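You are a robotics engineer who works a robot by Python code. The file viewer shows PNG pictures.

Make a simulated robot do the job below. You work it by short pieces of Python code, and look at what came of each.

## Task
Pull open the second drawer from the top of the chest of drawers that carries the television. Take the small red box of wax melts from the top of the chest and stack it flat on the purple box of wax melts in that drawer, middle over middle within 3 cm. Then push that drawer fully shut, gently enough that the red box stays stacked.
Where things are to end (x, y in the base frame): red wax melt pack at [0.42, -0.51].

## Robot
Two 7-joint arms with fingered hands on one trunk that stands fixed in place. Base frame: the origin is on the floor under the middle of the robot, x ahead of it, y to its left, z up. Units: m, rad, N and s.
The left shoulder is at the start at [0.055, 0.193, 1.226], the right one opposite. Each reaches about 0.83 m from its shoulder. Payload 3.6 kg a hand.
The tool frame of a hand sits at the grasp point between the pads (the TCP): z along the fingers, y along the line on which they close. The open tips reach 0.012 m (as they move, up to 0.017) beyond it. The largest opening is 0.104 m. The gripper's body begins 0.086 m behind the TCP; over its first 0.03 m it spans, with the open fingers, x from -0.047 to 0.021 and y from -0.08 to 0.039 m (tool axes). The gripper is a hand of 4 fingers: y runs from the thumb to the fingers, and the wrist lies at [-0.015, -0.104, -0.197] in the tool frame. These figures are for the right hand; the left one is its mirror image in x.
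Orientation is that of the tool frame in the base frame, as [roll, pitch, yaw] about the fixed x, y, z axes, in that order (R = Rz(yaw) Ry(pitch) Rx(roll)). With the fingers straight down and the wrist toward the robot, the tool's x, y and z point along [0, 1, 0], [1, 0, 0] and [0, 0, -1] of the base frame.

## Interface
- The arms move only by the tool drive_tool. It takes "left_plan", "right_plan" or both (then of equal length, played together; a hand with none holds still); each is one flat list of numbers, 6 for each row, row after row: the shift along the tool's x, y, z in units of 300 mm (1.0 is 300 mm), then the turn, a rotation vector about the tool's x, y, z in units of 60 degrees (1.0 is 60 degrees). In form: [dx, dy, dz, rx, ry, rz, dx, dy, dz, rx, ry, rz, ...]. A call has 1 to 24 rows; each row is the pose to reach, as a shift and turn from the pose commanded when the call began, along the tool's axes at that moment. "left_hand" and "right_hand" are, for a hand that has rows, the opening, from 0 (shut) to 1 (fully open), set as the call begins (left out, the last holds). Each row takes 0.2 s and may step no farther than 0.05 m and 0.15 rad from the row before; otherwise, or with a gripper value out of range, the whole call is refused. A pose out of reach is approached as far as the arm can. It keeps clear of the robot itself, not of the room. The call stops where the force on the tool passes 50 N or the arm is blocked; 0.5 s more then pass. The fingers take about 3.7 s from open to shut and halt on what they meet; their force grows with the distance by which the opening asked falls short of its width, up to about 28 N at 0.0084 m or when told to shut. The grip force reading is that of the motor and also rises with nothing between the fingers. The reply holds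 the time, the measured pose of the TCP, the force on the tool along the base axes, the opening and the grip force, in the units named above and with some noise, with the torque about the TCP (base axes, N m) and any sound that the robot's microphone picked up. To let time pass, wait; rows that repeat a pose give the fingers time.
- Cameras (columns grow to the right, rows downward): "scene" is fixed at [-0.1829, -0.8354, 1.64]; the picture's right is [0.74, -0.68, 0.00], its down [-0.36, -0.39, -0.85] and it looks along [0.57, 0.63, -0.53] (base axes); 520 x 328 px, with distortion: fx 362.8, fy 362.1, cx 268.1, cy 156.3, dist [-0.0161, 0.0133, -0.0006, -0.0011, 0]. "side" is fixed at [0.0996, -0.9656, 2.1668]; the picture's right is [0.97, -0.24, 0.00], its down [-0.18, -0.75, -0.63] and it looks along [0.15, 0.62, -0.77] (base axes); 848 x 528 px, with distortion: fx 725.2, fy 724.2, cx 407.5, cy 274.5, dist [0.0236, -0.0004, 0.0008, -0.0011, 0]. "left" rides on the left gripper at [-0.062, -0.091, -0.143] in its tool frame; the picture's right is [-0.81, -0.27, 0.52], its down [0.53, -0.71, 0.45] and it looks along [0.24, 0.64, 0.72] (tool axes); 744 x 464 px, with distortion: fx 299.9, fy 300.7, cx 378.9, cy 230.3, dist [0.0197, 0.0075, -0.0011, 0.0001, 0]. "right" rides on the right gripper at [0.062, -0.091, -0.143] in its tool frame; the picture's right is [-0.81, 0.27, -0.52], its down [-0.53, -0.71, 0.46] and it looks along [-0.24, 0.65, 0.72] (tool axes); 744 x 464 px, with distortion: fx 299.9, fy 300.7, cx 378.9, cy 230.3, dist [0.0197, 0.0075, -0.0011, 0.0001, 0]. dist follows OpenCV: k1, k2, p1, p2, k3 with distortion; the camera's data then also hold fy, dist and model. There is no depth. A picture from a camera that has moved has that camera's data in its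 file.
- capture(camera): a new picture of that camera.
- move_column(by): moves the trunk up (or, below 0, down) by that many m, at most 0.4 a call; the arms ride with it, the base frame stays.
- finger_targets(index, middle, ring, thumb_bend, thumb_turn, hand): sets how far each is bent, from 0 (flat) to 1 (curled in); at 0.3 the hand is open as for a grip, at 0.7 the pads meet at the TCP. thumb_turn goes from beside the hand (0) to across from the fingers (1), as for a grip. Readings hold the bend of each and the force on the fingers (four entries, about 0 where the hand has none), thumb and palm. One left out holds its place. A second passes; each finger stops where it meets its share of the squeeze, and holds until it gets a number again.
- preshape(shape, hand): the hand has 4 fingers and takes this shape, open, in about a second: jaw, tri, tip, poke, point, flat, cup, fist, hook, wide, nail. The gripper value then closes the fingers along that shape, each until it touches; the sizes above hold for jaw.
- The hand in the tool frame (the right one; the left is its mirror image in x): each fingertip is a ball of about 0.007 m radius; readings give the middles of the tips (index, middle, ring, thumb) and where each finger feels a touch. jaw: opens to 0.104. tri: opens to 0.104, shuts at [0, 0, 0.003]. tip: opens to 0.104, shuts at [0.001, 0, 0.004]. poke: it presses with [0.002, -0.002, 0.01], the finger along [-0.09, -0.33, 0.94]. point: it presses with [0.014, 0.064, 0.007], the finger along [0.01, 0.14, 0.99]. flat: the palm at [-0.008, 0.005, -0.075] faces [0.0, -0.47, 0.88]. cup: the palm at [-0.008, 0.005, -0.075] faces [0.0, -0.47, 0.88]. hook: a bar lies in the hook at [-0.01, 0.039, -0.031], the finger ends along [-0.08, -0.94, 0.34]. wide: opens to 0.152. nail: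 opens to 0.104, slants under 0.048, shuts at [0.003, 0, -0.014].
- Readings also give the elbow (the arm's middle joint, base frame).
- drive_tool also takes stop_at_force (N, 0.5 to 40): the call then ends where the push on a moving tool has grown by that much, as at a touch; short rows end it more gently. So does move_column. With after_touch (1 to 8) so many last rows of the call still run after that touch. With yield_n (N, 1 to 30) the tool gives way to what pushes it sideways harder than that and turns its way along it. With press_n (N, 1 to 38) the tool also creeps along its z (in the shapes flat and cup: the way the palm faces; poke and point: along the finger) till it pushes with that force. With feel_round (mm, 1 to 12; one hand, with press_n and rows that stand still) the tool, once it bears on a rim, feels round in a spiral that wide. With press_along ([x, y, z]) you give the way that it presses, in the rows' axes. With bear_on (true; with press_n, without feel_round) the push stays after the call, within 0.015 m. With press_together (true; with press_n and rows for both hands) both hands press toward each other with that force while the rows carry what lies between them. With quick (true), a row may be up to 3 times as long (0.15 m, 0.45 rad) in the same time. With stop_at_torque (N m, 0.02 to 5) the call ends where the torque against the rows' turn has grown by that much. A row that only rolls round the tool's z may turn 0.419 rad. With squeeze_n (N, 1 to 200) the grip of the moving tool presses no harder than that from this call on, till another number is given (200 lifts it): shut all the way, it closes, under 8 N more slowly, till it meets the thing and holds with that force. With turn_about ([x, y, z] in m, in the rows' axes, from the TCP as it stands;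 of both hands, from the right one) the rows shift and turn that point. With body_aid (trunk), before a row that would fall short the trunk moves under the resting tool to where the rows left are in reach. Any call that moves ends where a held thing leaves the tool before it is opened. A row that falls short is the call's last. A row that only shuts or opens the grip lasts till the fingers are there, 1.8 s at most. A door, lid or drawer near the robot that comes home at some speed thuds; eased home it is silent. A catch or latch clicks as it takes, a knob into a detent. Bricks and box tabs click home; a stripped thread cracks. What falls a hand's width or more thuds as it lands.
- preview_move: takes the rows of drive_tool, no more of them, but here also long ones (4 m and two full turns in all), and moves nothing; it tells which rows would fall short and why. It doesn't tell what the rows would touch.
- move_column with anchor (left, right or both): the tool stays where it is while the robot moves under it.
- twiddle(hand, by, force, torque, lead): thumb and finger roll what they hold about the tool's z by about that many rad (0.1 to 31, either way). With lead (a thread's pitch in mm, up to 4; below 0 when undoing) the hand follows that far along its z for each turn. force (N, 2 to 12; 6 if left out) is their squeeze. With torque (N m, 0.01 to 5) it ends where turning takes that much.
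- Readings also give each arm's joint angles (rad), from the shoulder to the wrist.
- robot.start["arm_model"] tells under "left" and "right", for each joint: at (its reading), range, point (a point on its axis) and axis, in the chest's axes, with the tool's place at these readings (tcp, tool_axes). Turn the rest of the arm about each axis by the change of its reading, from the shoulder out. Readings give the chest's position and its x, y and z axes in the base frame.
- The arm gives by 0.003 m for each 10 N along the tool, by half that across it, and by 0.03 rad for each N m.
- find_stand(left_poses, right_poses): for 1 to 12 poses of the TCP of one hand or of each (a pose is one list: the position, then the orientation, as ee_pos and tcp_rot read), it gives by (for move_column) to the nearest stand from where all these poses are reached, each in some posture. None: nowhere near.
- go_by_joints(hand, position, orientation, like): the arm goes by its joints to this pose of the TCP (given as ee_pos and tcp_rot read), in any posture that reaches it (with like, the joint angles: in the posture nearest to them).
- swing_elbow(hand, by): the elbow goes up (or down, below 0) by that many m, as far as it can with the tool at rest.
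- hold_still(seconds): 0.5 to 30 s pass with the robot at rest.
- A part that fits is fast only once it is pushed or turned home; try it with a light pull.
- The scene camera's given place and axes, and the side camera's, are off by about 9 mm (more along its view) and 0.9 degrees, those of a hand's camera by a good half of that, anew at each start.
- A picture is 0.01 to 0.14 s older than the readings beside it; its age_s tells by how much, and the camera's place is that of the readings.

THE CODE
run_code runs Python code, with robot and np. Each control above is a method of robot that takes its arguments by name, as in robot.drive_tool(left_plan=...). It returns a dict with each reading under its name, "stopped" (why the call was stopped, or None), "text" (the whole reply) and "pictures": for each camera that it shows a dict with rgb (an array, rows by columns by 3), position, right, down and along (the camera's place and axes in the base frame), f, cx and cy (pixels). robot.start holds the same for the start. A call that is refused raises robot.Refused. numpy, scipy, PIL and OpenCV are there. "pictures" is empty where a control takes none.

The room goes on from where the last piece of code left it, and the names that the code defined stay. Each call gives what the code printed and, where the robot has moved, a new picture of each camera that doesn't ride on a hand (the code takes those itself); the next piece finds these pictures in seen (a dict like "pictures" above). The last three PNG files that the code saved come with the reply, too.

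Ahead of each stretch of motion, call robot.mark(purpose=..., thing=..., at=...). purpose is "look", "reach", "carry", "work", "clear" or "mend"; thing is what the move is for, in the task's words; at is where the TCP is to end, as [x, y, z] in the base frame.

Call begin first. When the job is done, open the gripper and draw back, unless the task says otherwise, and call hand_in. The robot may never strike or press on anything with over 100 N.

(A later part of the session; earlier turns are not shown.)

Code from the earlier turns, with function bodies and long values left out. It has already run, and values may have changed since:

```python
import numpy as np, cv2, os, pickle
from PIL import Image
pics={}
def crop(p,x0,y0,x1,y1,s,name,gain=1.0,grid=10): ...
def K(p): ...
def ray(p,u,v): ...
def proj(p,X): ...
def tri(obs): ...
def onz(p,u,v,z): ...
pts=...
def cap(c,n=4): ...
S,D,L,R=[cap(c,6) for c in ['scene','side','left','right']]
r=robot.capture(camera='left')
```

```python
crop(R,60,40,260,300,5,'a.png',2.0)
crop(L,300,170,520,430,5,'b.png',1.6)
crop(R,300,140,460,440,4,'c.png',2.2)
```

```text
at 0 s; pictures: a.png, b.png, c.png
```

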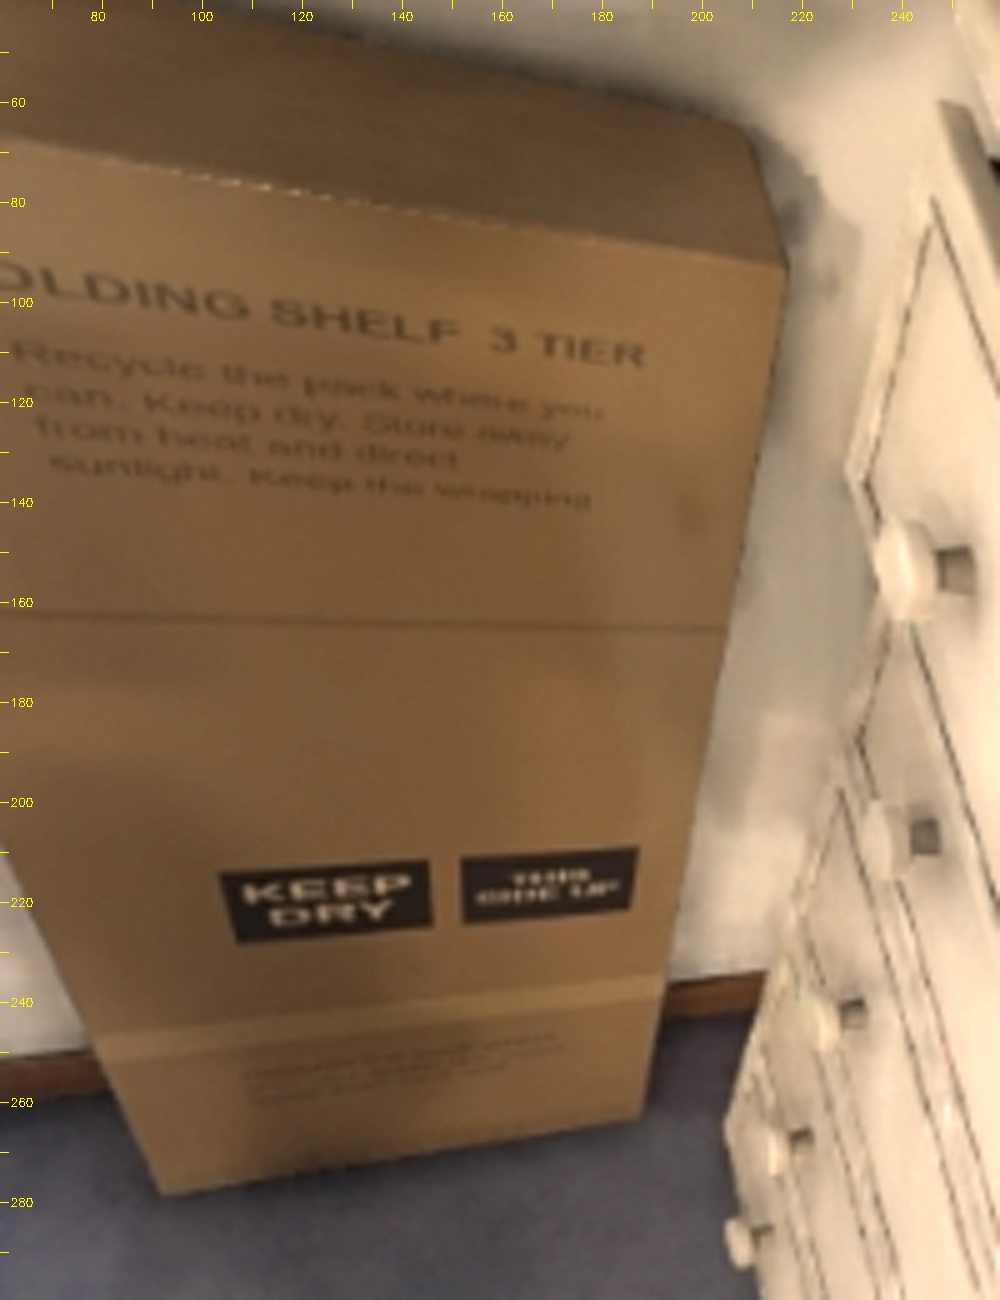

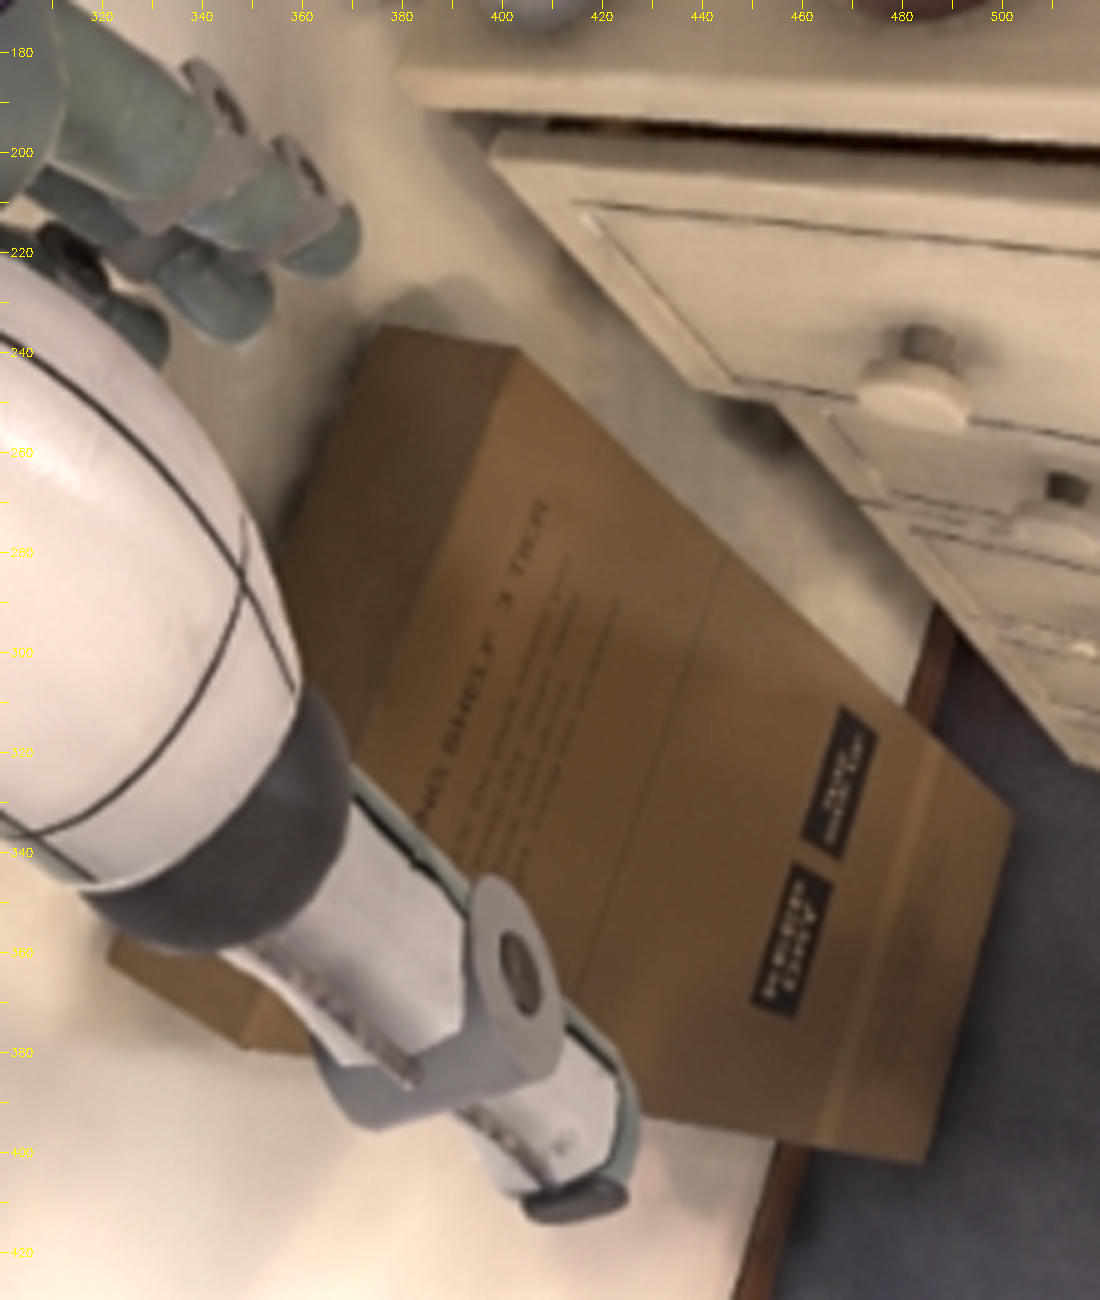

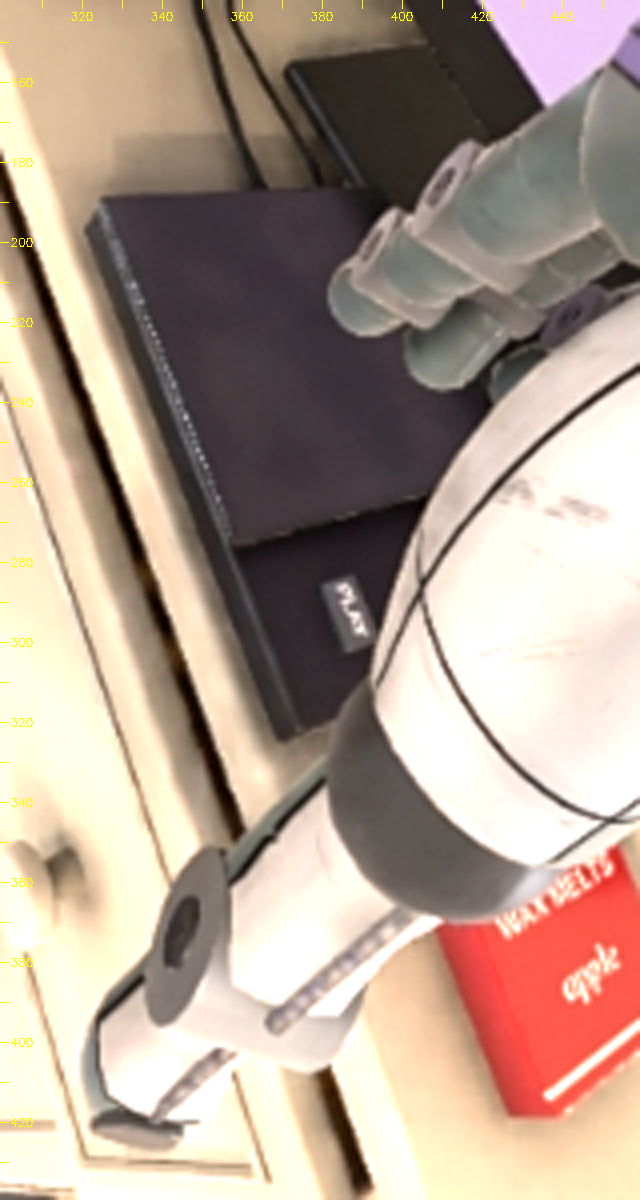

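```python
from scipy.spatial.transform import Rotation as Rot
from scipy.optimize import least_squares
for p,n in zip((S,D,L,R),('scene','side','left','right')): p['cam']=n
def cv(x0,y0,s): return lambda X,Y:(x0+X/s-0.5,y0+Y/s-0.5)
d1=cv(340,60,4); s1=cv(200,30,5); d2=cv(460,250,6); r1=cv(60,40,5); l1=cv(300,170,5); r2=cv(300,140,4); d3=cv(400,370,7); r3=cv(380,320,7); l2=cv(370,160,4); r4=cv(180,20,3); s2=cv(240,60,5)
F={
'kd_tl':[(S,*s1(200,946)),(D,*d2(68,370)),(R,*r1(219,872)),(L,*l1(750,1003))],
'kd_bl':[(S,*s1(205,1020)),(D,*d2(56,480)),(R,*r1(237,944)),(L,*l1(793,1020))],
'kd_tr':[(S,*s1(302,950)),(D,*d2(251,455)),(R,*r1(430,859)),(L,*l1(797,862))],
'ts_tr':[(S,*s1(421,955)),(R,*r1(639,847)),(L,*l1(844,705))],
'ts_br':[(S,*s1(420,1027)),(R,*r1(632,909)),(L,*l1(879,733))],
'cb_bl':[(S,*s1(146,1301)),(R,*r1(163,1197)),(L,*l1(924,1164)),(D,*d3(293,152))],
'cb_br':[(S,*s1(440,1308)),(R,*r1(641,1116)),(L,*l1(1016,820))],
'cb_tfr':[(S,*s1(478,463)),(R,*r1(789,267)),(L,*l1(518,347))],
'cb_tfl':[(S,*s1(75,455)),(D,*d1(464,433)),(L,*l1(243,1048))],
'cb_tbl':[(S,*s1(92,408)),(D,*d1(531,349)),(L,*l1(106,960))],
'dvd_fl':[(S,*s1(567,441)),(D,*d2(450,191)),(R,*r2(103,197))],
'dvd_nl':[(S,*s1(587,574)),(D,*d2(228,550)),(R,*r2(233,545))],
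'play':[(S,*s1(680,625)),(D,*d2(318,729)),(R,*r2(351,611))],
'led':[(S,*s1(802,633)),(D,*d2(513,830))],
'tvb':[(S,*s2(607,264)),(D,*d2(1028,240)),(R,*r2(288,63)),(L,573.5,96)],
'st_nl':[(S,*s1(720,843)),(D,*d3(431,590)),(R,*r3(394,662))],
'st_nr':[(S,*s1(919,847)),(D,*d3(772,772)),(R,*r3(637,473))],
'st_fl':[(S,*s1(693,711)),(D,*d3(629,256))],
'st_fr':[(S,*s1(874,716)),(D,*d3(959,420))],
'red_bnl':[(S,*s1(717,902)),(D,*d3(415,668)),(R,*r3(333,694))],
'red_bnr':[(S,*s1(914,907)),(D,*d3(746,848))],
'k1L':[(S,*s1(476,540)),(L,*l1(914,397)),(R,*r1(906,571))],
'k1R':[(S,*s1(484,955)),(R,*r4(374,1031))],
'k2L':[(L,*l2(566,462)),(R,*r1(885,840)),(S,*s1(502,797))],
'k3L':[(L,*l2(631,566)),(R,*r1(822,1020)),(S,*s1(490,1010))],
'k4L':[(L,*l2(677,639)),(R,*r1(774,1148)),(S,*s1(480,1198))],
'k5L':[(L,*l2(705,695)),(R,*r1(740,1243)),(S,*s2(272,1205))],
'k5R':[(L,*l2(1353,902)),(R,*r4(154,1121))],
'gr_tl':[(L,*l1(574,202)),(R,*r1(933,198))],
'gr_bl':[(L,*l1(732,380)),(R,*r1(865,484))],
}
st=robot.start
def pose(r,h): return np.array(r[h+'_ee_pos']),Rot.from_euler('xyz',r[h+'_tcp_rot']).as_matrix()
def tips(r,h):
    p,M=pose(r,h); return p+np.array(r[h+'_fingertips'])@M.T
tl,tr=tips(st,'left'),tips(st,'right')
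KN=[(tr[3],S,*s1(181,229),1.0),(tr[0],S,*s1(401,159),1.0),(tr[1],S,*s1(432,173),1.0),(tr[2],S,*s1(463,173),1.0),
(tr[3],D,*d1(118,789),1.5),(tr[2],D,*d1(482,777),1.5),(tl[3],D,*d1(335,239),1.5),(tl[0],D,*d1(619,203),1.5),
(tr[0],R,*r2(364,299),3),(tr[1],R,*r2(443,352),3),(tl[0],L,*l1(317,233),3),(tl[1],L,*l1(227,297),3)]
for X,p,u,v,s in KN: print(p['cam'],proj(p,X)[0]-[u,v])
cams=['scene','side','left','right']
def corr(p,c):
    B=np.stack([p['right'],p['down'],p['along']],1)
    B2=B@Rot.from_rotvec(c[3:]).as_matrix()
    q=dict(p);q['position']=p['position']+B@c[:3];q['right'],q['down'],q['along']=B2.T
    return q
def bundle(F,KN,extra=None,show=True):
    names=list(F)
    X0=np.array([tri(F[k])[0] for k in names])
    def res(x):
        C=dict(zip(cams,x[:24].reshape(4,6)));P=dict(zip(names,x[24:].reshape(-1,3)))
        cache={}
        def g(p):
            if id(p) not in cache: cache[id(p)]=corr(p,C[p['cam']])
            return cache[id(p)]
        out=[]
        for k in names:
            for p,u,v in F[k]: out+=list((proj(g(p),P[k])[0]-[u,v])/0.6)
        for X,p,u,v,s in KN: out+=list((proj(g(p),X)[0]-[u,v])/s)
        for c in cams:
            f=1 if c in('scene','side') else 0.55
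            out+=list(C[c]/(f*np.array([.006,.006,.009,.01,.01,.01])))
        out+=[P['cb_bl'][2]/0.01,P['cb_br'][2]/0.01]
        for k in('k3L','k4L','k5L'): out+=list((P[k]-P['k2L'])[:2]/0.003)
        out+=[(P['st_nl'][2]-P[k][2])/0.001 for k in('st_nr','st_fl','st_fr')]+[(P['k1L'][2]-P['k1R'][2])/0.001,(P['k5L'][2]-P['k5R'][2])/0.001]
        if extra: out+=extra(P)
        return np.array(out)
    s=least_squares(res,np.r_[np.zeros(24),X0.ravel()],loss='soft_l1',x_scale=0.01)
    C=dict(zip(cams,s.x[:24].reshape(4,6)));P=dict(zip(names,s.x[24:].reshape(-1,3)))
    return C,P,s
C,P,s=bundle(F,KN)
print(s.cost,C)
U=np.array([1,1,0])/2**.5;N=np.array([-1,1,0])/2**.5;Z=np.array([0,0,1.])
def unz(X): return np.array([X@U,X@N,X@Z])
for k in P: print(k,P[k],unz(P[k]),[np.round(proj(corr(p,C[p['cam']]),P[k])[0]-[u,v],1).tolist() for p,u,v in F[k]])
```

```text
scene [ 0.6962 -5.4069]
scene [ 0.4978 -4.6691]
scene [ 0.4861 -4.9334]
scene [ 0.5865 -4.8447]
side [ 4.6903 -6.9735]
side [ 2.7306 -5.1685]
side [ 4.7689 -5.6958]
side [ 3.7523 -4.0549]
right [4.8723 2.8391]
right [2.2361 2.1245]
left [1.4635 3.0773]
left [-0.13    3.0676]
13.857391482717855 {'scene': array([ 0.005 , -0.0083, -0.0103, -0.0019, -0.0058, -0.0017]), 'side': array([ 0.0014, -0.0004,  0.0027,  0.0081,  0.003 ,  0.012 ]), 'left': array([ 0.0015,  0.0015, -0.0008, -0.0011, -0.0046,  0.0027]), 'right': array([ 0.0017,  0.0015,  0.0085, -0.0005,  0.0047, -0.0033])}
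kd_tl [0.573  0.1909 0.5154] [ 0.5402 -0.2701  0.5154] [[-0.0, 0.1], [0.1, -0.1], [0.0, -0.0], [0.1, 0.1]]
kd_bl [0.574  0.1936 0.4203] [ 0.5427 -0.269   0.4203] [[-0.3, -0.1], [0.2, 0.2], [-0.1, -0.2], [0.2, -0.0]]
kd_tr [0.6394 0.1224 0.516 ] [ 0.5386 -0.3656  0.516 ] [[0.1, 0.1], [-0.3, -0.1], [0.0, 0.3], [-0.2, -0.3]]
ts_tr [0.717  0.0446 0.5155] [ 0.5385 -0.4755  0.5155] [[0.1, -0.1], [-0.1, 0.2], [-0.0, -0.1]]
ts_br [0.721  0.0459 0.4209] [ 0.5422 -0.4774  0.4209] [[0.3, -0.1], [-0.0, 0.0], [-0.0, 0.2]]
cb_bl [ 0.5187  0.2505 -0.0007] [ 0.5439 -0.1897 -0.0007] [[0.2, -0.1], [0.1, -0.1], [-0.1, 0.2], [-0.1, 0.1]]
cb_br [0.7407 0.0259 0.0064] [ 0.542  -0.5054  0.0064] [[-0.2, 0.3], [-0.2, 0.2], [-0.1, -1.1]]
cb_tfr [0.7459 0.0264 1.0182] [ 0.5461 -0.5088  1.0182] [[0.0, -0.0], [0.1, -0.1], [-0.0, 0.2]]
cb_tfl [0.5208 0.2489 1.0183] [ 0.5443 -0.1922  1.0183] [[-0.3, 0.1], [-0.0, -0.1], [0.1, -0.2]]
cb_tbl [0.5811 0.3087 1.0199] [ 0.6292 -0.1927  1.0199] [[0.0, 0.0], [0.1, -0.1], [0.1, 0.1]]
dvd_fl [ 0.4889 -0.2781  1.2314] [ 0.1491 -0.5423  1.2314] [[0.1, -0.3], [0.0, 0.1], [-0.1, 0.1]]
dvd_nl [ 0.3916 -0.3755  1.2292] [ 0.0114 -0.5424  1.2292] [[-0.5, -0.2], [0.3, 0.2], [0.0, 0.1]]
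play [ 0.398  -0.4281  1.2221] [-0.0213 -0.5841  1.2221] [[0.1, 0.0], [0.1, -0.1], [-0.0, 0.1]]
led [ 0.4354 -0.4675  1.2204] [-0.0227 -0.6384  1.2204] [[-0.1, -0.1], [0.0, 0.1]]
tvb [ 0.6479 -0.3191  1.2097] [ 0.2325 -0.6838  1.2097] [[-0.4, 0.2], [0.1, -0.0], [0.1, 0.0], [-0.0, -0.1]]
st_nl [ 0.2817 -0.5398  1.2249] [-0.1825 -0.5809  1.2249] [[-0.2, 0.0], [-0.1, -0.0], [0.3, -0.1]]
st_nr [ 0.3345 -0.5928  1.2253] [-0.1827 -0.6557  1.2253] [[0.2, 0.3], [-0.2, -0.0], [-0.1, -0.2]]
st_fl [ 0.3439 -0.4782  1.225 ] [-0.095  -0.5813  1.225 ] [[0.1, 0.1], [-0.0, -0.1]]
st_fr [ 0.397  -0.5309  1.2249] [-0.0947 -0.6561  1.2249] [[0.1, -0.0], [-0.0, -0.0]]
red_bnl [ 0.2782 -0.545   1.2018] [-0.1886 -0.5821  1.2018] [[0.1, -0.2], [0.1, 0.0], [-0.1, 0.1]]
red_bnr [ 0.3303 -0.5973  1.2019] [-0.1888 -0.6559  1.2019] [[-0.0, -0.0], [0.0, 0.0]]
k1L [ 0.5988 -0.1111  1.0604] [ 0.3449 -0.502   1.0604] [[-0.2, 0.2], [0.1, -0.2], [-0.1, -0.2]]
k1R [ 0.3079 -0.401   1.0604] [-0.0658 -0.5013  1.0604] [[0.0, 0.1], [-0.0, -0.0]]
k2L [ 0.6187 -0.1315  0.8472] [ 0.3445 -0.5305  0.8472] [[0.1, 0.2], [0.1, 0.1], [0.2, -0.2]]
k3L [ 0.6179 -0.1325  0.6347] [ 0.3432 -0.5306  0.6347] [[-0.1, 0.3], [0.1, -0.2], [0.2, 0.1]]
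k4L [ 0.6182 -0.1328  0.4156] [ 0.3432 -0.531   0.4156] [[-0.5, 0.6], [0.5, 0.1], [0.1, -0.1]]
k5L [ 0.6192 -0.1315  0.1987] [ 0.3449 -0.5309  0.1987] [[0.0, 0.0], [0.1, -0.0], [-0.2, 0.1]]
k5R [ 0.3269 -0.4219  0.1987] [-0.0671 -0.5295  0.1987] [[0.1, -0.0], [-0.1, -0.1]]
gr_tl [ 0.6947 -0.0473  1.1413] [ 0.4578 -0.5247  1.1413] [[0.0, -0.2], [-0.2, 0.1]]
gr_bl [ 0.6939 -0.0486  0.9818] [ 0.4563 -0.525   0.9818] [[0.0, -0.0], [-0.0, 0.0]]
at 0 s; pictures: none, as the robot has not moved
```

```python
AM=robot.start['arm_model']
def W(u,n,z): return u*U+n*N+z*Z
def chest(r): return np.array(r['chest position']),np.array(r['chest axes']).T
def fk(h,q,ch):
    m=AM[h];Rm=np.eye(3);t=np.zeros(3);pts=[]
    for i in range(7):
        a=np.array(m['axis'][i]);a/=np.linalg.norm(a);p=np.array(m['point'][i])
        pts.append(Rm@p+t)
        Ri=Rot.from_rotvec(a*(q[i]-m['at'][i])).as_matrix()
        t=Rm@(p-Ri@p)+t;Rm=Rm@Ri
    tcp=Rm@np.array(m['tcp'])+t;T=Rm@np.array(m['tool_axes']).T
    c,Cx=ch
    return c+Cx@tcp,Cx@T,c+np.array(pts)@Cx.T
ch0=chest(st)
for h in('left','right'):
    p,T,pts=fk(h,st[h+'_joint angles'],ch0);print(p,T,(pts-p)@T)
def ik(h,p,T,q0,ch,w=0.003):
    rg=np.array(AM[h]['range'])
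    def f(q):
        a,B,_=fk(h,q,ch)
        return np.r_[a-p,0.3*Rot.from_matrix(B@T.T).as_rotvec(),w*(q-q0)]
    s=least_squares(f,np.clip(q0,rg[:,0]+.021,rg[:,1]-.021),bounds=(rg[:,0]+.02,rg[:,1]-.02))
    return s.x,np.linalg.norm(s.fun[:6])
def sols(h,p,T,ch,n=40,seed=0):
    rg=np.array(AM[h]['range']);rs=np.random.RandomState(seed);out=[]
    for _ in range(n):
        q,e=ik(h,p,T,rs.uniform(rg[:,0],rg[:,1]),ch,w=0.001)
        if e<0.002: out.append((np.min(np.minimum(q-rg[:,0],rg[:,1]-q)),q))
    return sorted(out,key=lambda a:-a[0])
def frame(y,z):
    z=z/np.linalg.norm(z);y=y-z*(y@z);y=y/np.linalg.norm(y);return np.stack([np.cross(y,z),y,z],1)
for th in(0,25,45):
    t=np.radians(th);T=frame(U,-N*np.cos(t)-Z*np.sin(t))
    for d in(0,0.3):
        ss=sols('left',W(.3445,-.535+d,.847),T,ch0,20)
        print(th,d,len(ss))
        for m,q in ss[:3]: print('   ',round(m,2),q.round(2),unz(fk('left',q,ch0)[2][3]))
Sc,Dc,Lc,Rc=[corr(p,C[p['cam']]) for p in(S,D,L,R)]
print('hip',tri([(Sc,90,318),(Dc,199,413)]))
```

```text
[ 0.4177 -0.0474  1.4198] [[-0.002   1.     -0.0015]
 [ 1.      0.0021 -0.0021]
 [-0.002  -0.0015 -1.    ]] [[ 0.1736 -0.3615  0.1931]
 [ 0.2416 -0.3614  0.193 ]
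 [ 0.2523 -0.295   0.128 ]
 [ 0.25   -0.1445 -0.033 ]
 [ 0.1826 -0.1174 -0.0968]
 [ 0.015  -0.1044 -0.1973]
 [ 0.015  -0.0713 -0.1533]]
[ 0.2673 -0.3235  1.4289] [[-0.0004  1.      0.0029]
 [ 1.      0.0004  0.0009]
 [ 0.0009  0.0029 -1.    ]] [[ 0.1994 -0.2121  0.2017]
 [ 0.1314 -0.2121  0.2016]
 [ 0.0558 -0.2365  0.1521]
 [-0.1117 -0.2764  0.0146]
 [-0.0958 -0.2249 -0.0656]
 [-0.0151 -0.1044 -0.1973]
 [-0.015  -0.0713 -0.1533]]
0 0 11
    0.23 [ 1.12 -0.18 -1.56  0.59 -1.13 -0.96 -2.43] [ 0.2589 -0.1035  1.001 ]
    0.18 [ 0.97 -0.22 -1.05  0.59 -1.64 -0.79 -2.47] [ 0.2341 -0.0909  0.9832]
    0.16 [ 0.93 -0.24 -0.93  0.59  1.36  0.75  0.68] [ 0.2267 -0.0896  0.9806]
0 0.3 14
    0.73 [ 0.17  0.54 -0.79  1.79  1.42  0.76  0.48] [0.2471 0.2263 0.9503]
    0.73 [ 0.05  0.4  -0.57  1.79  1.21  0.57  0.56] [0.1963 0.2264 0.942 ]
    0.73 [ 0.04  0.39 -0.56  1.79  1.19  0.56  0.57] [0.193  0.226  0.9416]
25 0 17
    0.23 [ 0.86 -0.17 -0.81  1.05 -0.9  -0.73  2.57] [ 0.2334 -0.0645  0.9647]
    0.17 [ 1.08 -0.04 -1.24  1.05 -0.64 -0.92  2.83] [ 0.2906 -0.0748  0.9915]
    0.07 [ 1.16 -0.02 -1.4   1.05 -0.54 -0.97  2.93] [ 0.3067 -0.0827  1.0063]
25 0.3 16
    0.41 [-0.02  0.35 -0.47  2.1   2.34  0.59 -0.86] [0.1755 0.231  0.9434]
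    0.41 [ 0.19  0.61 -0.78  2.1   2.25  0.84 -0.52] [0.2667 0.2351 0.9604]
    0.41 [ 0.09  0.51 -0.64  2.1   2.27  0.73 -0.65] [0.2286 0.2373 0.9515]
45 0 12
    0.34 [ 1.35 -0.06 -1.5   1.06 -0.03 -1.15  2.56] [ 0.3203 -0.1166  1.0492]
    0.21 [ 1.02 -0.19 -0.9   1.06 -0.46 -1.06  2.15] [ 0.2542 -0.0963  0.9932]
    0.19 [ 1.   -0.21 -0.85  1.06 -0.5  -1.04  2.12] [ 0.2469 -0.0959  0.9906]
45 0.3 12
    0.28 [ 0.12  0.31 -0.53  2.23 -0.5  -1.07  1.78] [0.1927 0.197  0.9302]
    0.28 [ 0.23  0.46 -0.68  2.23 -0.5  -1.16  1.97] [0.2452 0.2023 0.9399]
    0.28 [ 0.1   0.29 -0.51  2.23 -0.5  -1.05  1.75] [0.1845 0.1954 0.9293]
hip (array([-0.1406, -0.1376,  0.8322]), [[1.1, 0.3], [-1.1, -0.9]])
at 0 s; pictures: none, as the robot has not moved
```

```python
import time
def margin(h,q):
    rg=np.array(AM[h]['range']);return np.min(np.minimum(q-rg[:,0],rg[:,1]-q))
def knobT(th,ph):
    t=np.radians(th);T=frame(U,-N*np.cos(t)-Z*np.sin(t))
    return Rot.from_rotvec(N*np.radians(ph)).as_matrix()@T
def rows(p0,T0,poses):
    out=[]
    for p,T in poses:
        out+=list(T0.T@(p-p0)/0.3)+list(Rot.from_matrix(T0.T@T).as_rotvec()/np.radians(60))
    return [float(x) for x in out]
def eul(T): return [float(x) for x in Rot.from_matrix(T).as_euler('xyz')]
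pl,Tl=pose(st,'left');pr,Tr=pose(st,'right')
t0=time.time()
for th in(10,20):
  for ph in(-40,-20,0,20):
    T=knobT(th,ph)
    o=[]
    for d in(0,0.3):
        best=None
        for q3 in(-.6,-.9,-1.2,-1.5,-1.8):
            q,e=ik('left',W(.3445,-.535+d,.847),T,np.array([1.1-3*d,-.1+d,q3,1+3*d,-.6,-1,2.4]),ch0)
            if e<.002 and(best is None or margin('left',q)>best[0]): best=(round(margin('left',q),2),q.round(2))
        o.append(best)
    print(th,ph,unz(T[:,1]).round(2),o)
    print('    ',robot.preview_move(left_plan=rows(pl,Tl,[(W(.3445,-.44,.89),T),(W(.3445,-.535,.847),T),(W(.3445,-.235,.847),T)]))['text'])
print(time.time()-t0)
for nm,y in(('-n',-N),('+u',U),('-u',-U)):
    for p in(W(-.139,-.6185,1.215),W(-.064,-.37,.805)):
        ss=sols('right',p,frame(y,-Z),ch0,14)
        print(nm,unz(p),len(ss),robot.find_stand(right_poses=[list(map(float,p))+eul(frame(y,-Z))])['text'])
        for m,q in ss[:3]: print('   ',round(m,2),q.round(2),unz(fk('right',q,ch0)[2][3]))
```

```text
10 -40 [ 0.77 -0.    0.64] [None, None]
     left hand would fall short: row 1, 2, 3 (row 1: joint 7 at its end (1 is at the shoulder); short by 0.006 m and 0.017 rad; another posture of the arm reaches the last pose; with body_aid the robot looks for a place from which the rows are in reach)
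left fingertips at the last pose, as now bent (base frame): [[0.442, 0.104, 0.889], [0.448, 0.114, 0.877], [0.451, 0.126, 0.865], [0.379, 0.045, 0.81]]
10 -20 [0.94 0.   0.34] [None, None]
     left hand would fall short: row 2, 3 (row 2: joint 7 at its end (1 is at the shoulder); short by 0.092 m and 0.0 rad; another posture of the arm reaches the last pose; with body_aid the robot looks for a place from which the rows are in reach)
left fingertips at the last pose, as now bent (base frame): [[0.45, 0.112, 0.873], [0.453, 0.119, 0.857], [0.453, 0.128, 0.843], [0.372, 0.038, 0.827]]
10 0 [ 1. -0. -0.] [None, None]
     left hand would fall short: row 2, 3 (row 2: joint 7 at its end (1 is at the shoulder); short by 0.027 m and 0.0 rad; another posture of the arm reaches the last pose; with body_aid the robot looks for a place from which the rows are in reach)
left fingertips at the last pose, as now bent (base frame): [[0.454, 0.116, 0.853], [0.453, 0.118, 0.836], [0.449, 0.124, 0.82], [0.369, 0.035, 0.848]]
10 20 [ 0.94  0.   -0.34] [(np.float64(0.08), array([ 0.81, -0.18, -0.71,  1.04, -0.91, -0.54,  2.93])), (np.float64(0.4), array([-0.04,  0.35, -0.41,  2.05, -0.67, -0.42,  2.6 ]))]
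     every row is in reach
left fingertips at the last pose, as now bent (base frame): [[0.452, 0.115, 0.833], [0.448, 0.113, 0.817], [0.439, 0.115, 0.801], [0.372, 0.037, 0.868]]
20 -40 [ 0.77 -0.    0.64] [None, (np.float64(0.08), array([ 0.61,  0.67, -1.41,  1.73, -1.56, -1.33,  2.92]))]
     left hand would fall short: row 2 (row 2: joint 7 at its end (1 is at the shoulder); short by 0.029 m and 0.0 rad; another posture of the arm reaches the last pose; with body_aid the robot looks for a place from which the rows are in reach)
left fingertips at the last pose, as now bent (base frame): [[0.443, 0.104, 0.889], [0.447, 0.115, 0.877], [0.447, 0.129, 0.866], [0.379, 0.045, 0.809]]
20 -20 [0.94 0.   0.34] [None, (np.float64(0.09), array([ 0.21,  0.58, -0.87,  1.91, -1.48, -0.88,  2.91]))]
     every row is in reach
left fingertips at the last pose, as now bent (base frame): [[0.451, 0.112, 0.872], [0.452, 0.12, 0.857], [0.449, 0.131, 0.844], [0.372, 0.038, 0.827]]
20 0 [ 1. -0.  0.] [(np.float64(0.19), array([ 0.89, -0.14, -0.9 ,  1.01, -0.99, -0.72,  2.81])), (np.float64(0.39), array([ 0.02,  0.43, -0.55,  2.05, -1.01, -0.58,  2.61]))]
     every row is in reach
left fingertips at the last pose, as now bent (base frame): [[0.454, 0.116, 0.852], [0.451, 0.12, 0.836], [0.445, 0.127, 0.822], [0.369, 0.035, 0.847]]
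20 20 [ 0.94  0.   -0.34] [(np.float64(0.31), array([ 0.9 , -0.09, -0.84,  1.13, -0.51, -0.71,  2.63])), (np.float64(0.37), array([ 0.08,  0.52, -0.54,  2.15, -0.45, -0.68,  2.47]))]
     every row is in reach
left fingertips at the last pose, as now bent (base frame): [[0.453, 0.114, 0.832], [0.446, 0.114, 0.817], [0.436, 0.118, 0.803], [0.372, 0.037, 0.867]]
8.63496208190918
-n [-0.139  -0.6185  1.215 ] 10 by: 0.0
    0.42 [ 1.48  1.89 -0.59  1.93  1.39 -1.59  0.86] [-0.3526 -0.3455  1.2864]
    0.31 [ 2.16  0.03  1.09  1.93 -1.32 -1.7  -1.13] [ 0.0932 -0.4135  1.3003]
    0.06 [ 0.81  2.51 -0.59  1.93 -1.22  0.83 -2.35] [-0.2898 -0.2624  1.4575]
-n [-0.064 -0.37   0.805] 0 by: 0.0
+u [-0.139  -0.6185  1.215 ] 7 by: 0.0
    0.5 [ 0.76  2.07 -0.42  1.28 -0.52  1.47  1.91] [-0.3116 -0.356   1.3654]
    0.28 [ 0.54  2.29 -0.6   1.28 -0.13  1.38  1.65] [-0.2734 -0.3456  1.4213]
    0.22 [ 1.23  1.67 -0.28  1.28  2.07 -1.79 -0.92] [-0.3158 -0.3958  1.2639]
+u [-0.064 -0.37   0.805] 12 by: 0.0
    0.28 [-0.83  0.98  0.47  2.24  1.34 -0.57 -0.76] [-0.3868 -0.2617  1.1468]
    0.28 [-0.58  0.65  0.5   2.24  1.29 -0.95 -0.91] [-0.3682 -0.1872  1.0712]
    0.28 [ 0.97  1.74 -1.72  2.24 -0.63 -0.08  1.47] [-0.3286 -0.385   1.2434]
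-u [-0.139  -0.6185  1.215 ] 10 by: 0.0
    0.19 [ 2.78 -0.09  1.98  1.54  0.09  1.17 -1.78] [ 0.0615 -0.3326  1.4469]
    0.17 [ 1.86  0.1   0.8   1.54  1.26  1.84 -2.56] [ 0.0861 -0.4295  1.2149]
    0.13 [ 1.83  0.12  0.76  1.54 -1.84 -1.88  0.57] [ 0.0794 -0.4338  1.2075]
-u [-0.064 -0.37   0.805] 10 by: 0.0
    0.16 [ 1.13  1.14 -1.51  2.22  1.09 -1.85 -2.74] [-0.2131 -0.4421  1.1114]
    0.05 [ 0.86  1.11 -1.2   2.22  1.02 -1.96 -2.8 ] [-0.2279 -0.4228  1.0868]
    0.02 [ 0.23 -0.38  0.36  2.22 -1.   -1.99  1.55] [-0.0364 -0.0848  0.9329]
at 0 s; pictures: scene, side
```

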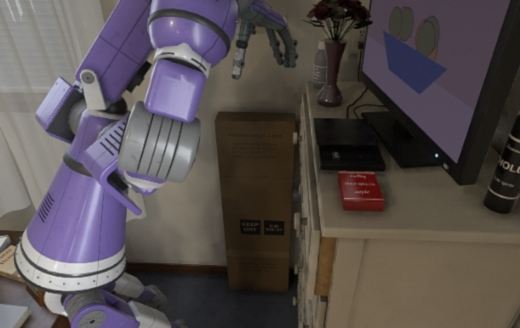

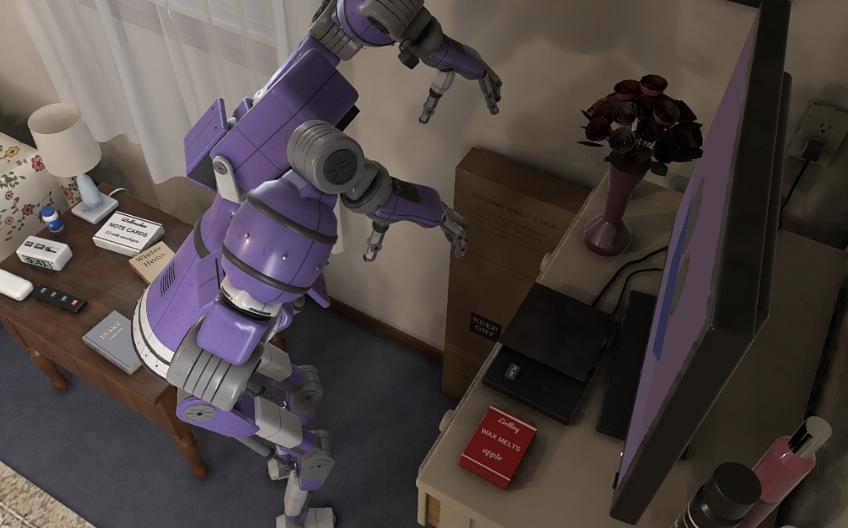

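```python
from scipy.interpolate import CubicSpline, PchipInterpolator
from scipy.spatial.transform import Slerp
last=dict(st)
def upd(r):
    last.update({k:v for k,v in r.items() if k!='pictures'});return r
def path(wps,ds=0.04,da=0.12,nmin=3,ease=True):
    ps=np.array([w[0] for w in wps]);Rs=Rot.from_matrix([w[1] for w in wps])
    seg=[max(np.linalg.norm(ps[i+1]-ps[i])/ds,(Rs[i].inv()*Rs[i+1]).magnitude()/da,1e-6) for i in range(len(wps)-1)]
    s=np.r_[0,np.cumsum(seg)];cs=PchipInterpolator(s,np.array([unz(p) for p in ps]));sl=Slerp(s,Rs)
    n=max(nmin,int(np.ceil(s[-1])))
    while True:
        v=np.ones(n)
        if ease and n>=3:
            v=np.minimum(1,np.minimum(np.arange(1,n+1),np.arange(n,0,-1))/2.5)
        t=np.minimum(np.r_[0,np.cumsum(v)]/v.sum()*s[-1],s[-1])
        Pp=np.array([W(*c) for c in cs(t)]);Rr=sl(t)
        if np.linalg.norm(np.diff(Pp,axis=0),axis=1).max()<=min(ds*1.15,0.049) and (Rr[:-1].inv()*Rr[1:]).magnitude().max()<=min(da*1.15,0.147): break
        n+=1
    return [(Pp[i],Rr[i].as_matrix()) for i in range(1,n+1)]
def show(h):
    p,T=pose(last,h)
    print(h,'t',last['t'],'stop',last['stopped'],'unz',unz(p),'y',unz(T[:,1]).round(3),'z',unz(T[:,2]).round(3),'F',unz(np.array(last[h+'_contact_force'])).round(1),'gap',last[h+'_finger_gap'],'grip',last[h+'_grasp_force'],'ff',last[h+'_finger forces'],'q',last[h+'_joint angles'],'elb',unz(np.array(last[h+'_elbow'])),'chest',last['chest position'])
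def drive(h,poses,**kw):
    p0,T0=pose(last,h)
    r=upd(robot.drive_tool(**{h+'_plan':rows(p0,T0,poses)},**kw));show(h);return r
def capc(c,n=3):
    p=cap(c,n);p['cam']=c;return p,corr(p,C[c])
TK=knobT(20,18)
KN2=W(.3445,-.5305,.8475)
pre=KN2-0.075*TK[:,2]
pl,Tl=pose(last,'left')
Tm=Slerp([0,1],Rot.from_matrix([Tl,TK]))(0.8).as_matrix()
pp=path([(pl,Tl),(W(.335,-.40,.98),Tm),(pre,TK)])
print(len(pp));pv=robot.preview_move(left_plan=rows(pl,Tl,pp))['text'];print(pv)
if pv.startswith('every'):
    robot.mark(purpose='reach',thing='left knob of the second drawer from the top',at=[float(x) for x in KN2])
    r=drive('left',pp,left_hand=0.68);print(r['text'])
    L1,L1c=capc('left')
    crop(L1,0,0,744,464,2,'a.png',1.4,20)
    print(proj(L1c,KN2))
```

```text
15
every row is in reach
left fingertips at the last pose, as now bent (base frame): [[0.618, -0.039, 0.859], [0.612, -0.038, 0.843], [0.602, -0.034, 0.829], [0.536, -0.117, 0.89]]
left t 3.6 stop None unz [ 0.3526 -0.4625  0.8719] y [ 0.951 -0.002 -0.31 ] z [-0.107 -0.94  -0.323] F [ 0.1 -0.9  0.6] gap 0.0704 grip 0.1 ff [0.0, 0.0, 0.1, 0.0, 0.0, 0.1] q [0.948, 0.248, -1.127, 1.559, -0.37, -0.955, 2.801] elb [0.3341 0.0103 0.9688] chest [0.0369, 0.0005, 1.2347]
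t: 3.6
left_ee_pos: [0.5764, -0.0777, 0.8719]
left_tcp_rot: [-2.377, 1.106, 3.063]
left_contact_force: [0.7, -0.6, 0.6]
left_wrist_torque: [0.03, -0.01, 0.0]
left_finger_gap: 0.0704
left_grasp_force: 0.1
left_shape: jaw
left_bend: [0.43, 0.43, 0.43, 0.43, 0.99]
left_finger forces: [0.0, 0.0, 0.1, 0.0, 0.0, 0.1]
left_fingertips: [[-0.0062, 0.0428, 0.0042], [0.0108, 0.0438, 0.0039], [0.0265, 0.0429, 0.0004], [-0.0002, -0.0432, 0.0028]]
left_joint angles: [0.948, 0.248, -1.127, 1.559, -0.37, -0.955, 2.801]
left_elbow: [0.229, 0.2435, 0.9688]
right_ee_pos: [0.2671, -0.3239, 1.4281]
right_tcp_rot: [3.141, -0.001, 1.573]
right_contact_force: [0.6, -1.0, -0.7]
right_wrist_torque: [0.06, 0.04, -0.02]
right_finger_gap: 0.1036
right_grasp_force: 0.2
right_shape: jaw
right_bend: [0.3, 0.3, 0.3, 0.3, 0.97]
right_finger forces: [0.0, 0.1, 0.1, 0.1, 0.0, 0.0]
right_fingertips: [[0.0057, 0.0579, 0.0025], [-0.011, 0.0588, 0.0041], [-0.028, 0.059, 0.0005], [0.0002, -0.0585, 0.0022]]
right_joint angles: [0.853, 2.201, 0.541, 1.71, -0.906, 1.738, -2.71]
right_elbow: [-0.0111, -0.434, 1.4158]
left joints allow a turn about the tool's z of: [0.873, -2.443]
trunk travel left (down, up): [-0.455, 0.081]
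chest position: [0.0369, 0.0005, 1.2347]
chest axes: [[0.9235, 0.0, -0.3835], [0.0, 1.0, 0.0], [0.3835, 0.0, 0.9235]]
[[424.8979 315.5692]]
at 4 s; pictures: scene, side, a.png
```

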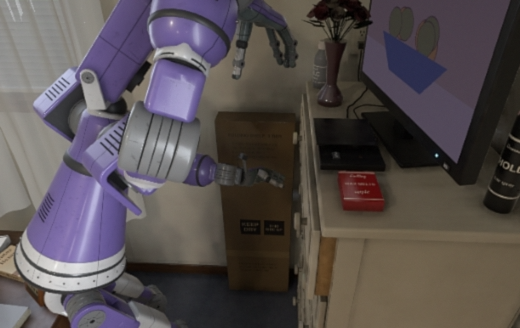

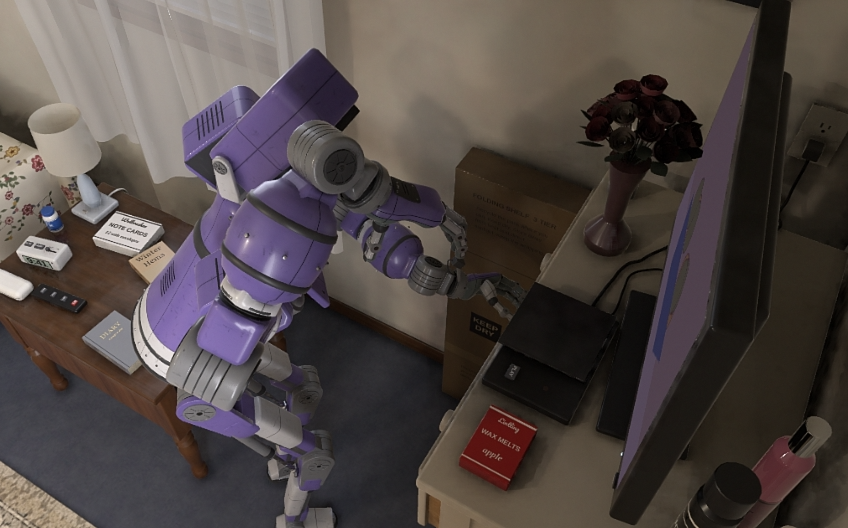

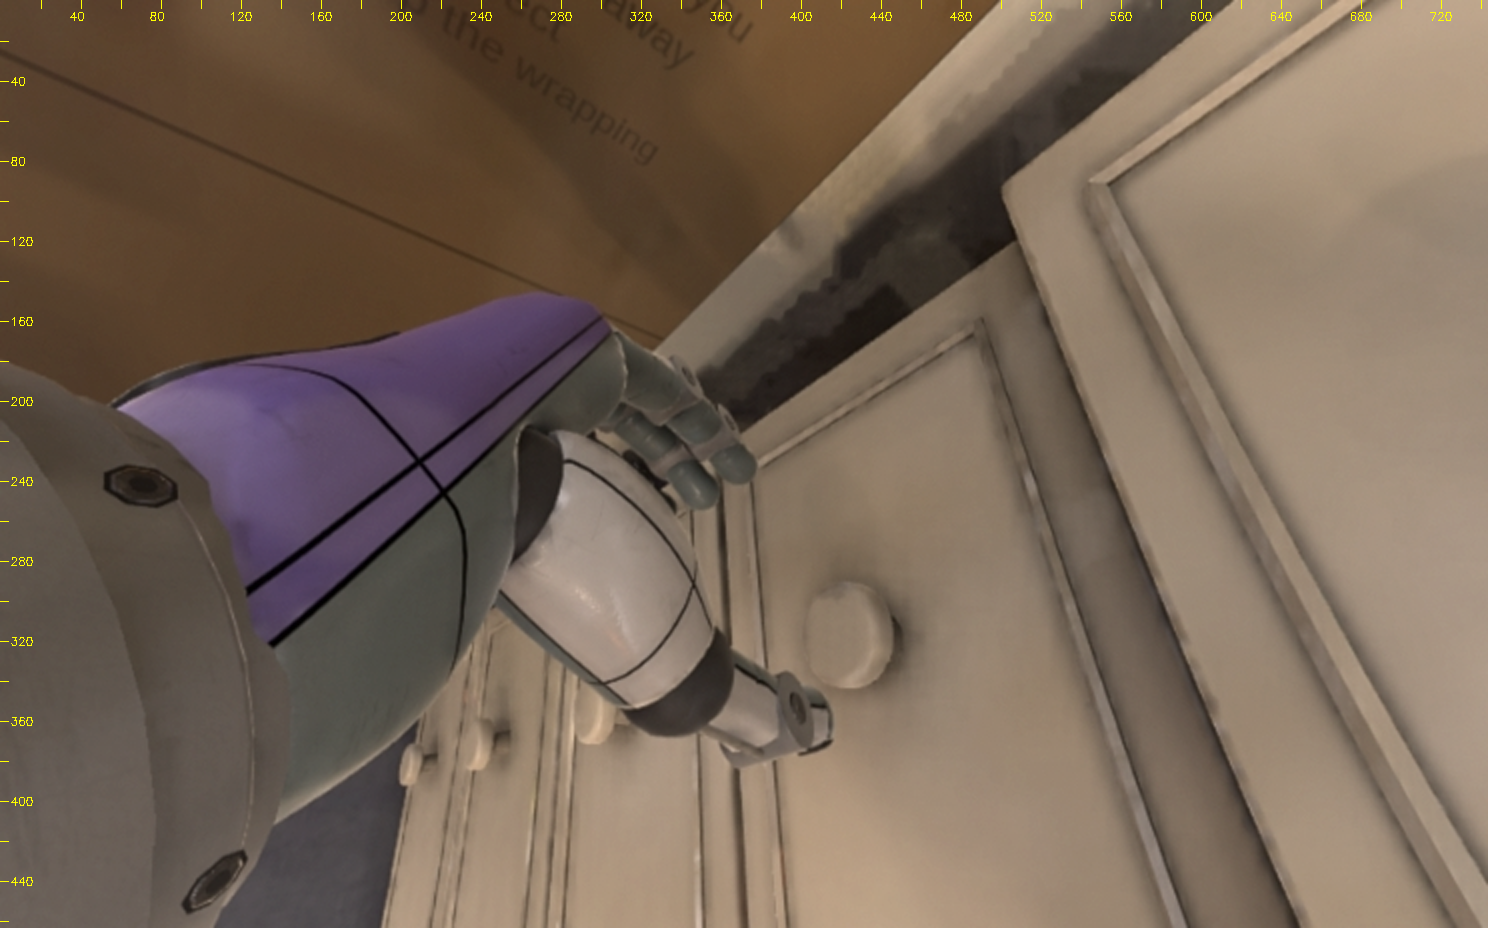

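```python
h=cv(0,0,2)
F['k2L'].append((L1,*h(849,635)));F['k4L'].append((L1,*h(477,745)));F['k5L'].append((L1,*h(411,765)));F['gr_bl'].append((L1,*h(1087,181)))
tl=tips(last,'left')
KN+=[(tl[0],L1,*h(738,465),3),(tl[1],L1,*h(700,491),3)]
C,P,s=bundle(F,KN);print(s.cost,C)
for k in('k1L','k2L','k4L','k5L','gr_bl','gr_tl','st_nl','st_fr'): print(k,unz(P[k]),[np.round(proj(corr(p,C[p['cam']]),P[k])[0]-[u,v],1).tolist() for p,u,v in F[k]])
L1c=corr(L1,C['left'])
def overlay(p,box,s,lines,name,gain=1.4,grid=10):
    crop(p,*box,s,name,gain,grid);im=np.array(Image.open(name))
    for X,col in lines:
        uv=((proj(p,np.array(X))-box[:2]+.5)*s).round().astype(np.int32)
        if len(uv)==1: cv2.circle(im,tuple(int(a) for a in uv[0]),3,col,1)
        else: cv2.polylines(im,[uv],False,col,1,cv2.LINE_AA)
    Image.fromarray(im).save(name)
a=np.linspace(0,2*np.pi,40)
circ=lambda c,r:[c+r*(np.cos(t)*U+np.sin(t)*Z) for t in a]
k=P['k2L']
overlay(L1c,(340,210,480,380),6,[(circ(k+.005*N,.019),(0,255,0)),(circ(k-.005*N,.019),(255,0,0))]+[([t],(0,255,255)) for t in tl],'a.png')
S1,S1c=capc('scene')
overlay(S1c,(230,120,330,250),8,[(circ(kk+d*N,.019),(0,255,0)) for kk in(k,P['k1R']) for d in(.005,-.005)]+[(circ(P['k1R']-.024*N,.008),(255,0,0))]+[([t],(0,255,255)) for t in tl],'b.png',1.6)
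```

```text
16.43278467324958 {'scene': array([ 0.0049, -0.0078, -0.01  , -0.0012, -0.0053, -0.0026]), 'side': array([ 0.0007, -0.    ,  0.0028,  0.0084,  0.0039,  0.0111]), 'left': array([ 0.0023,  0.0007, -0.001 , -0.001 , -0.0063,  0.0023]), 'right': array([ 0.0018,  0.0018,  0.0087,  0.0008,  0.0052, -0.003 ])}
k1L [ 0.3453 -0.5026  1.0607] [[-0.2, 0.2], [0.1, -0.1], [-0.0, -0.1]]
k2L [ 0.3447 -0.5314  0.8464] [[0.4, 0.4], [0.2, 0.4], [0.2, 0.1], [0.1, -0.3]]
k4L [ 0.3448 -0.5322  0.4154] [[-0.6, 0.5], [0.5, 0.1], [0.1, -0.1], [-0.0, 0.1]]
k5L [ 0.3455 -0.5326  0.2008] [[0.3, -0.2], [0.3, -0.1], [-0.1, -0.1], [-0.4, -0.1]]
gr_bl [ 0.4605 -0.5268  0.9781] [[-0.7, 0.1], [-0.2, -0.0], [0.1, 0.2]]
gr_tl [ 0.4576 -0.5251  1.1422] [[0.0, -0.1], [-0.1, 0.0]]
st_nl [-0.1823 -0.5812  1.225 ] [[-0.2, 0.0], [-0.1, -0.0], [0.3, -0.1]]
st_fr [-0.0944 -0.6564  1.225 ] [[0.1, 0.0], [-0.0, -0.0]]
at 4 s; pictures: a.png, b.png
```

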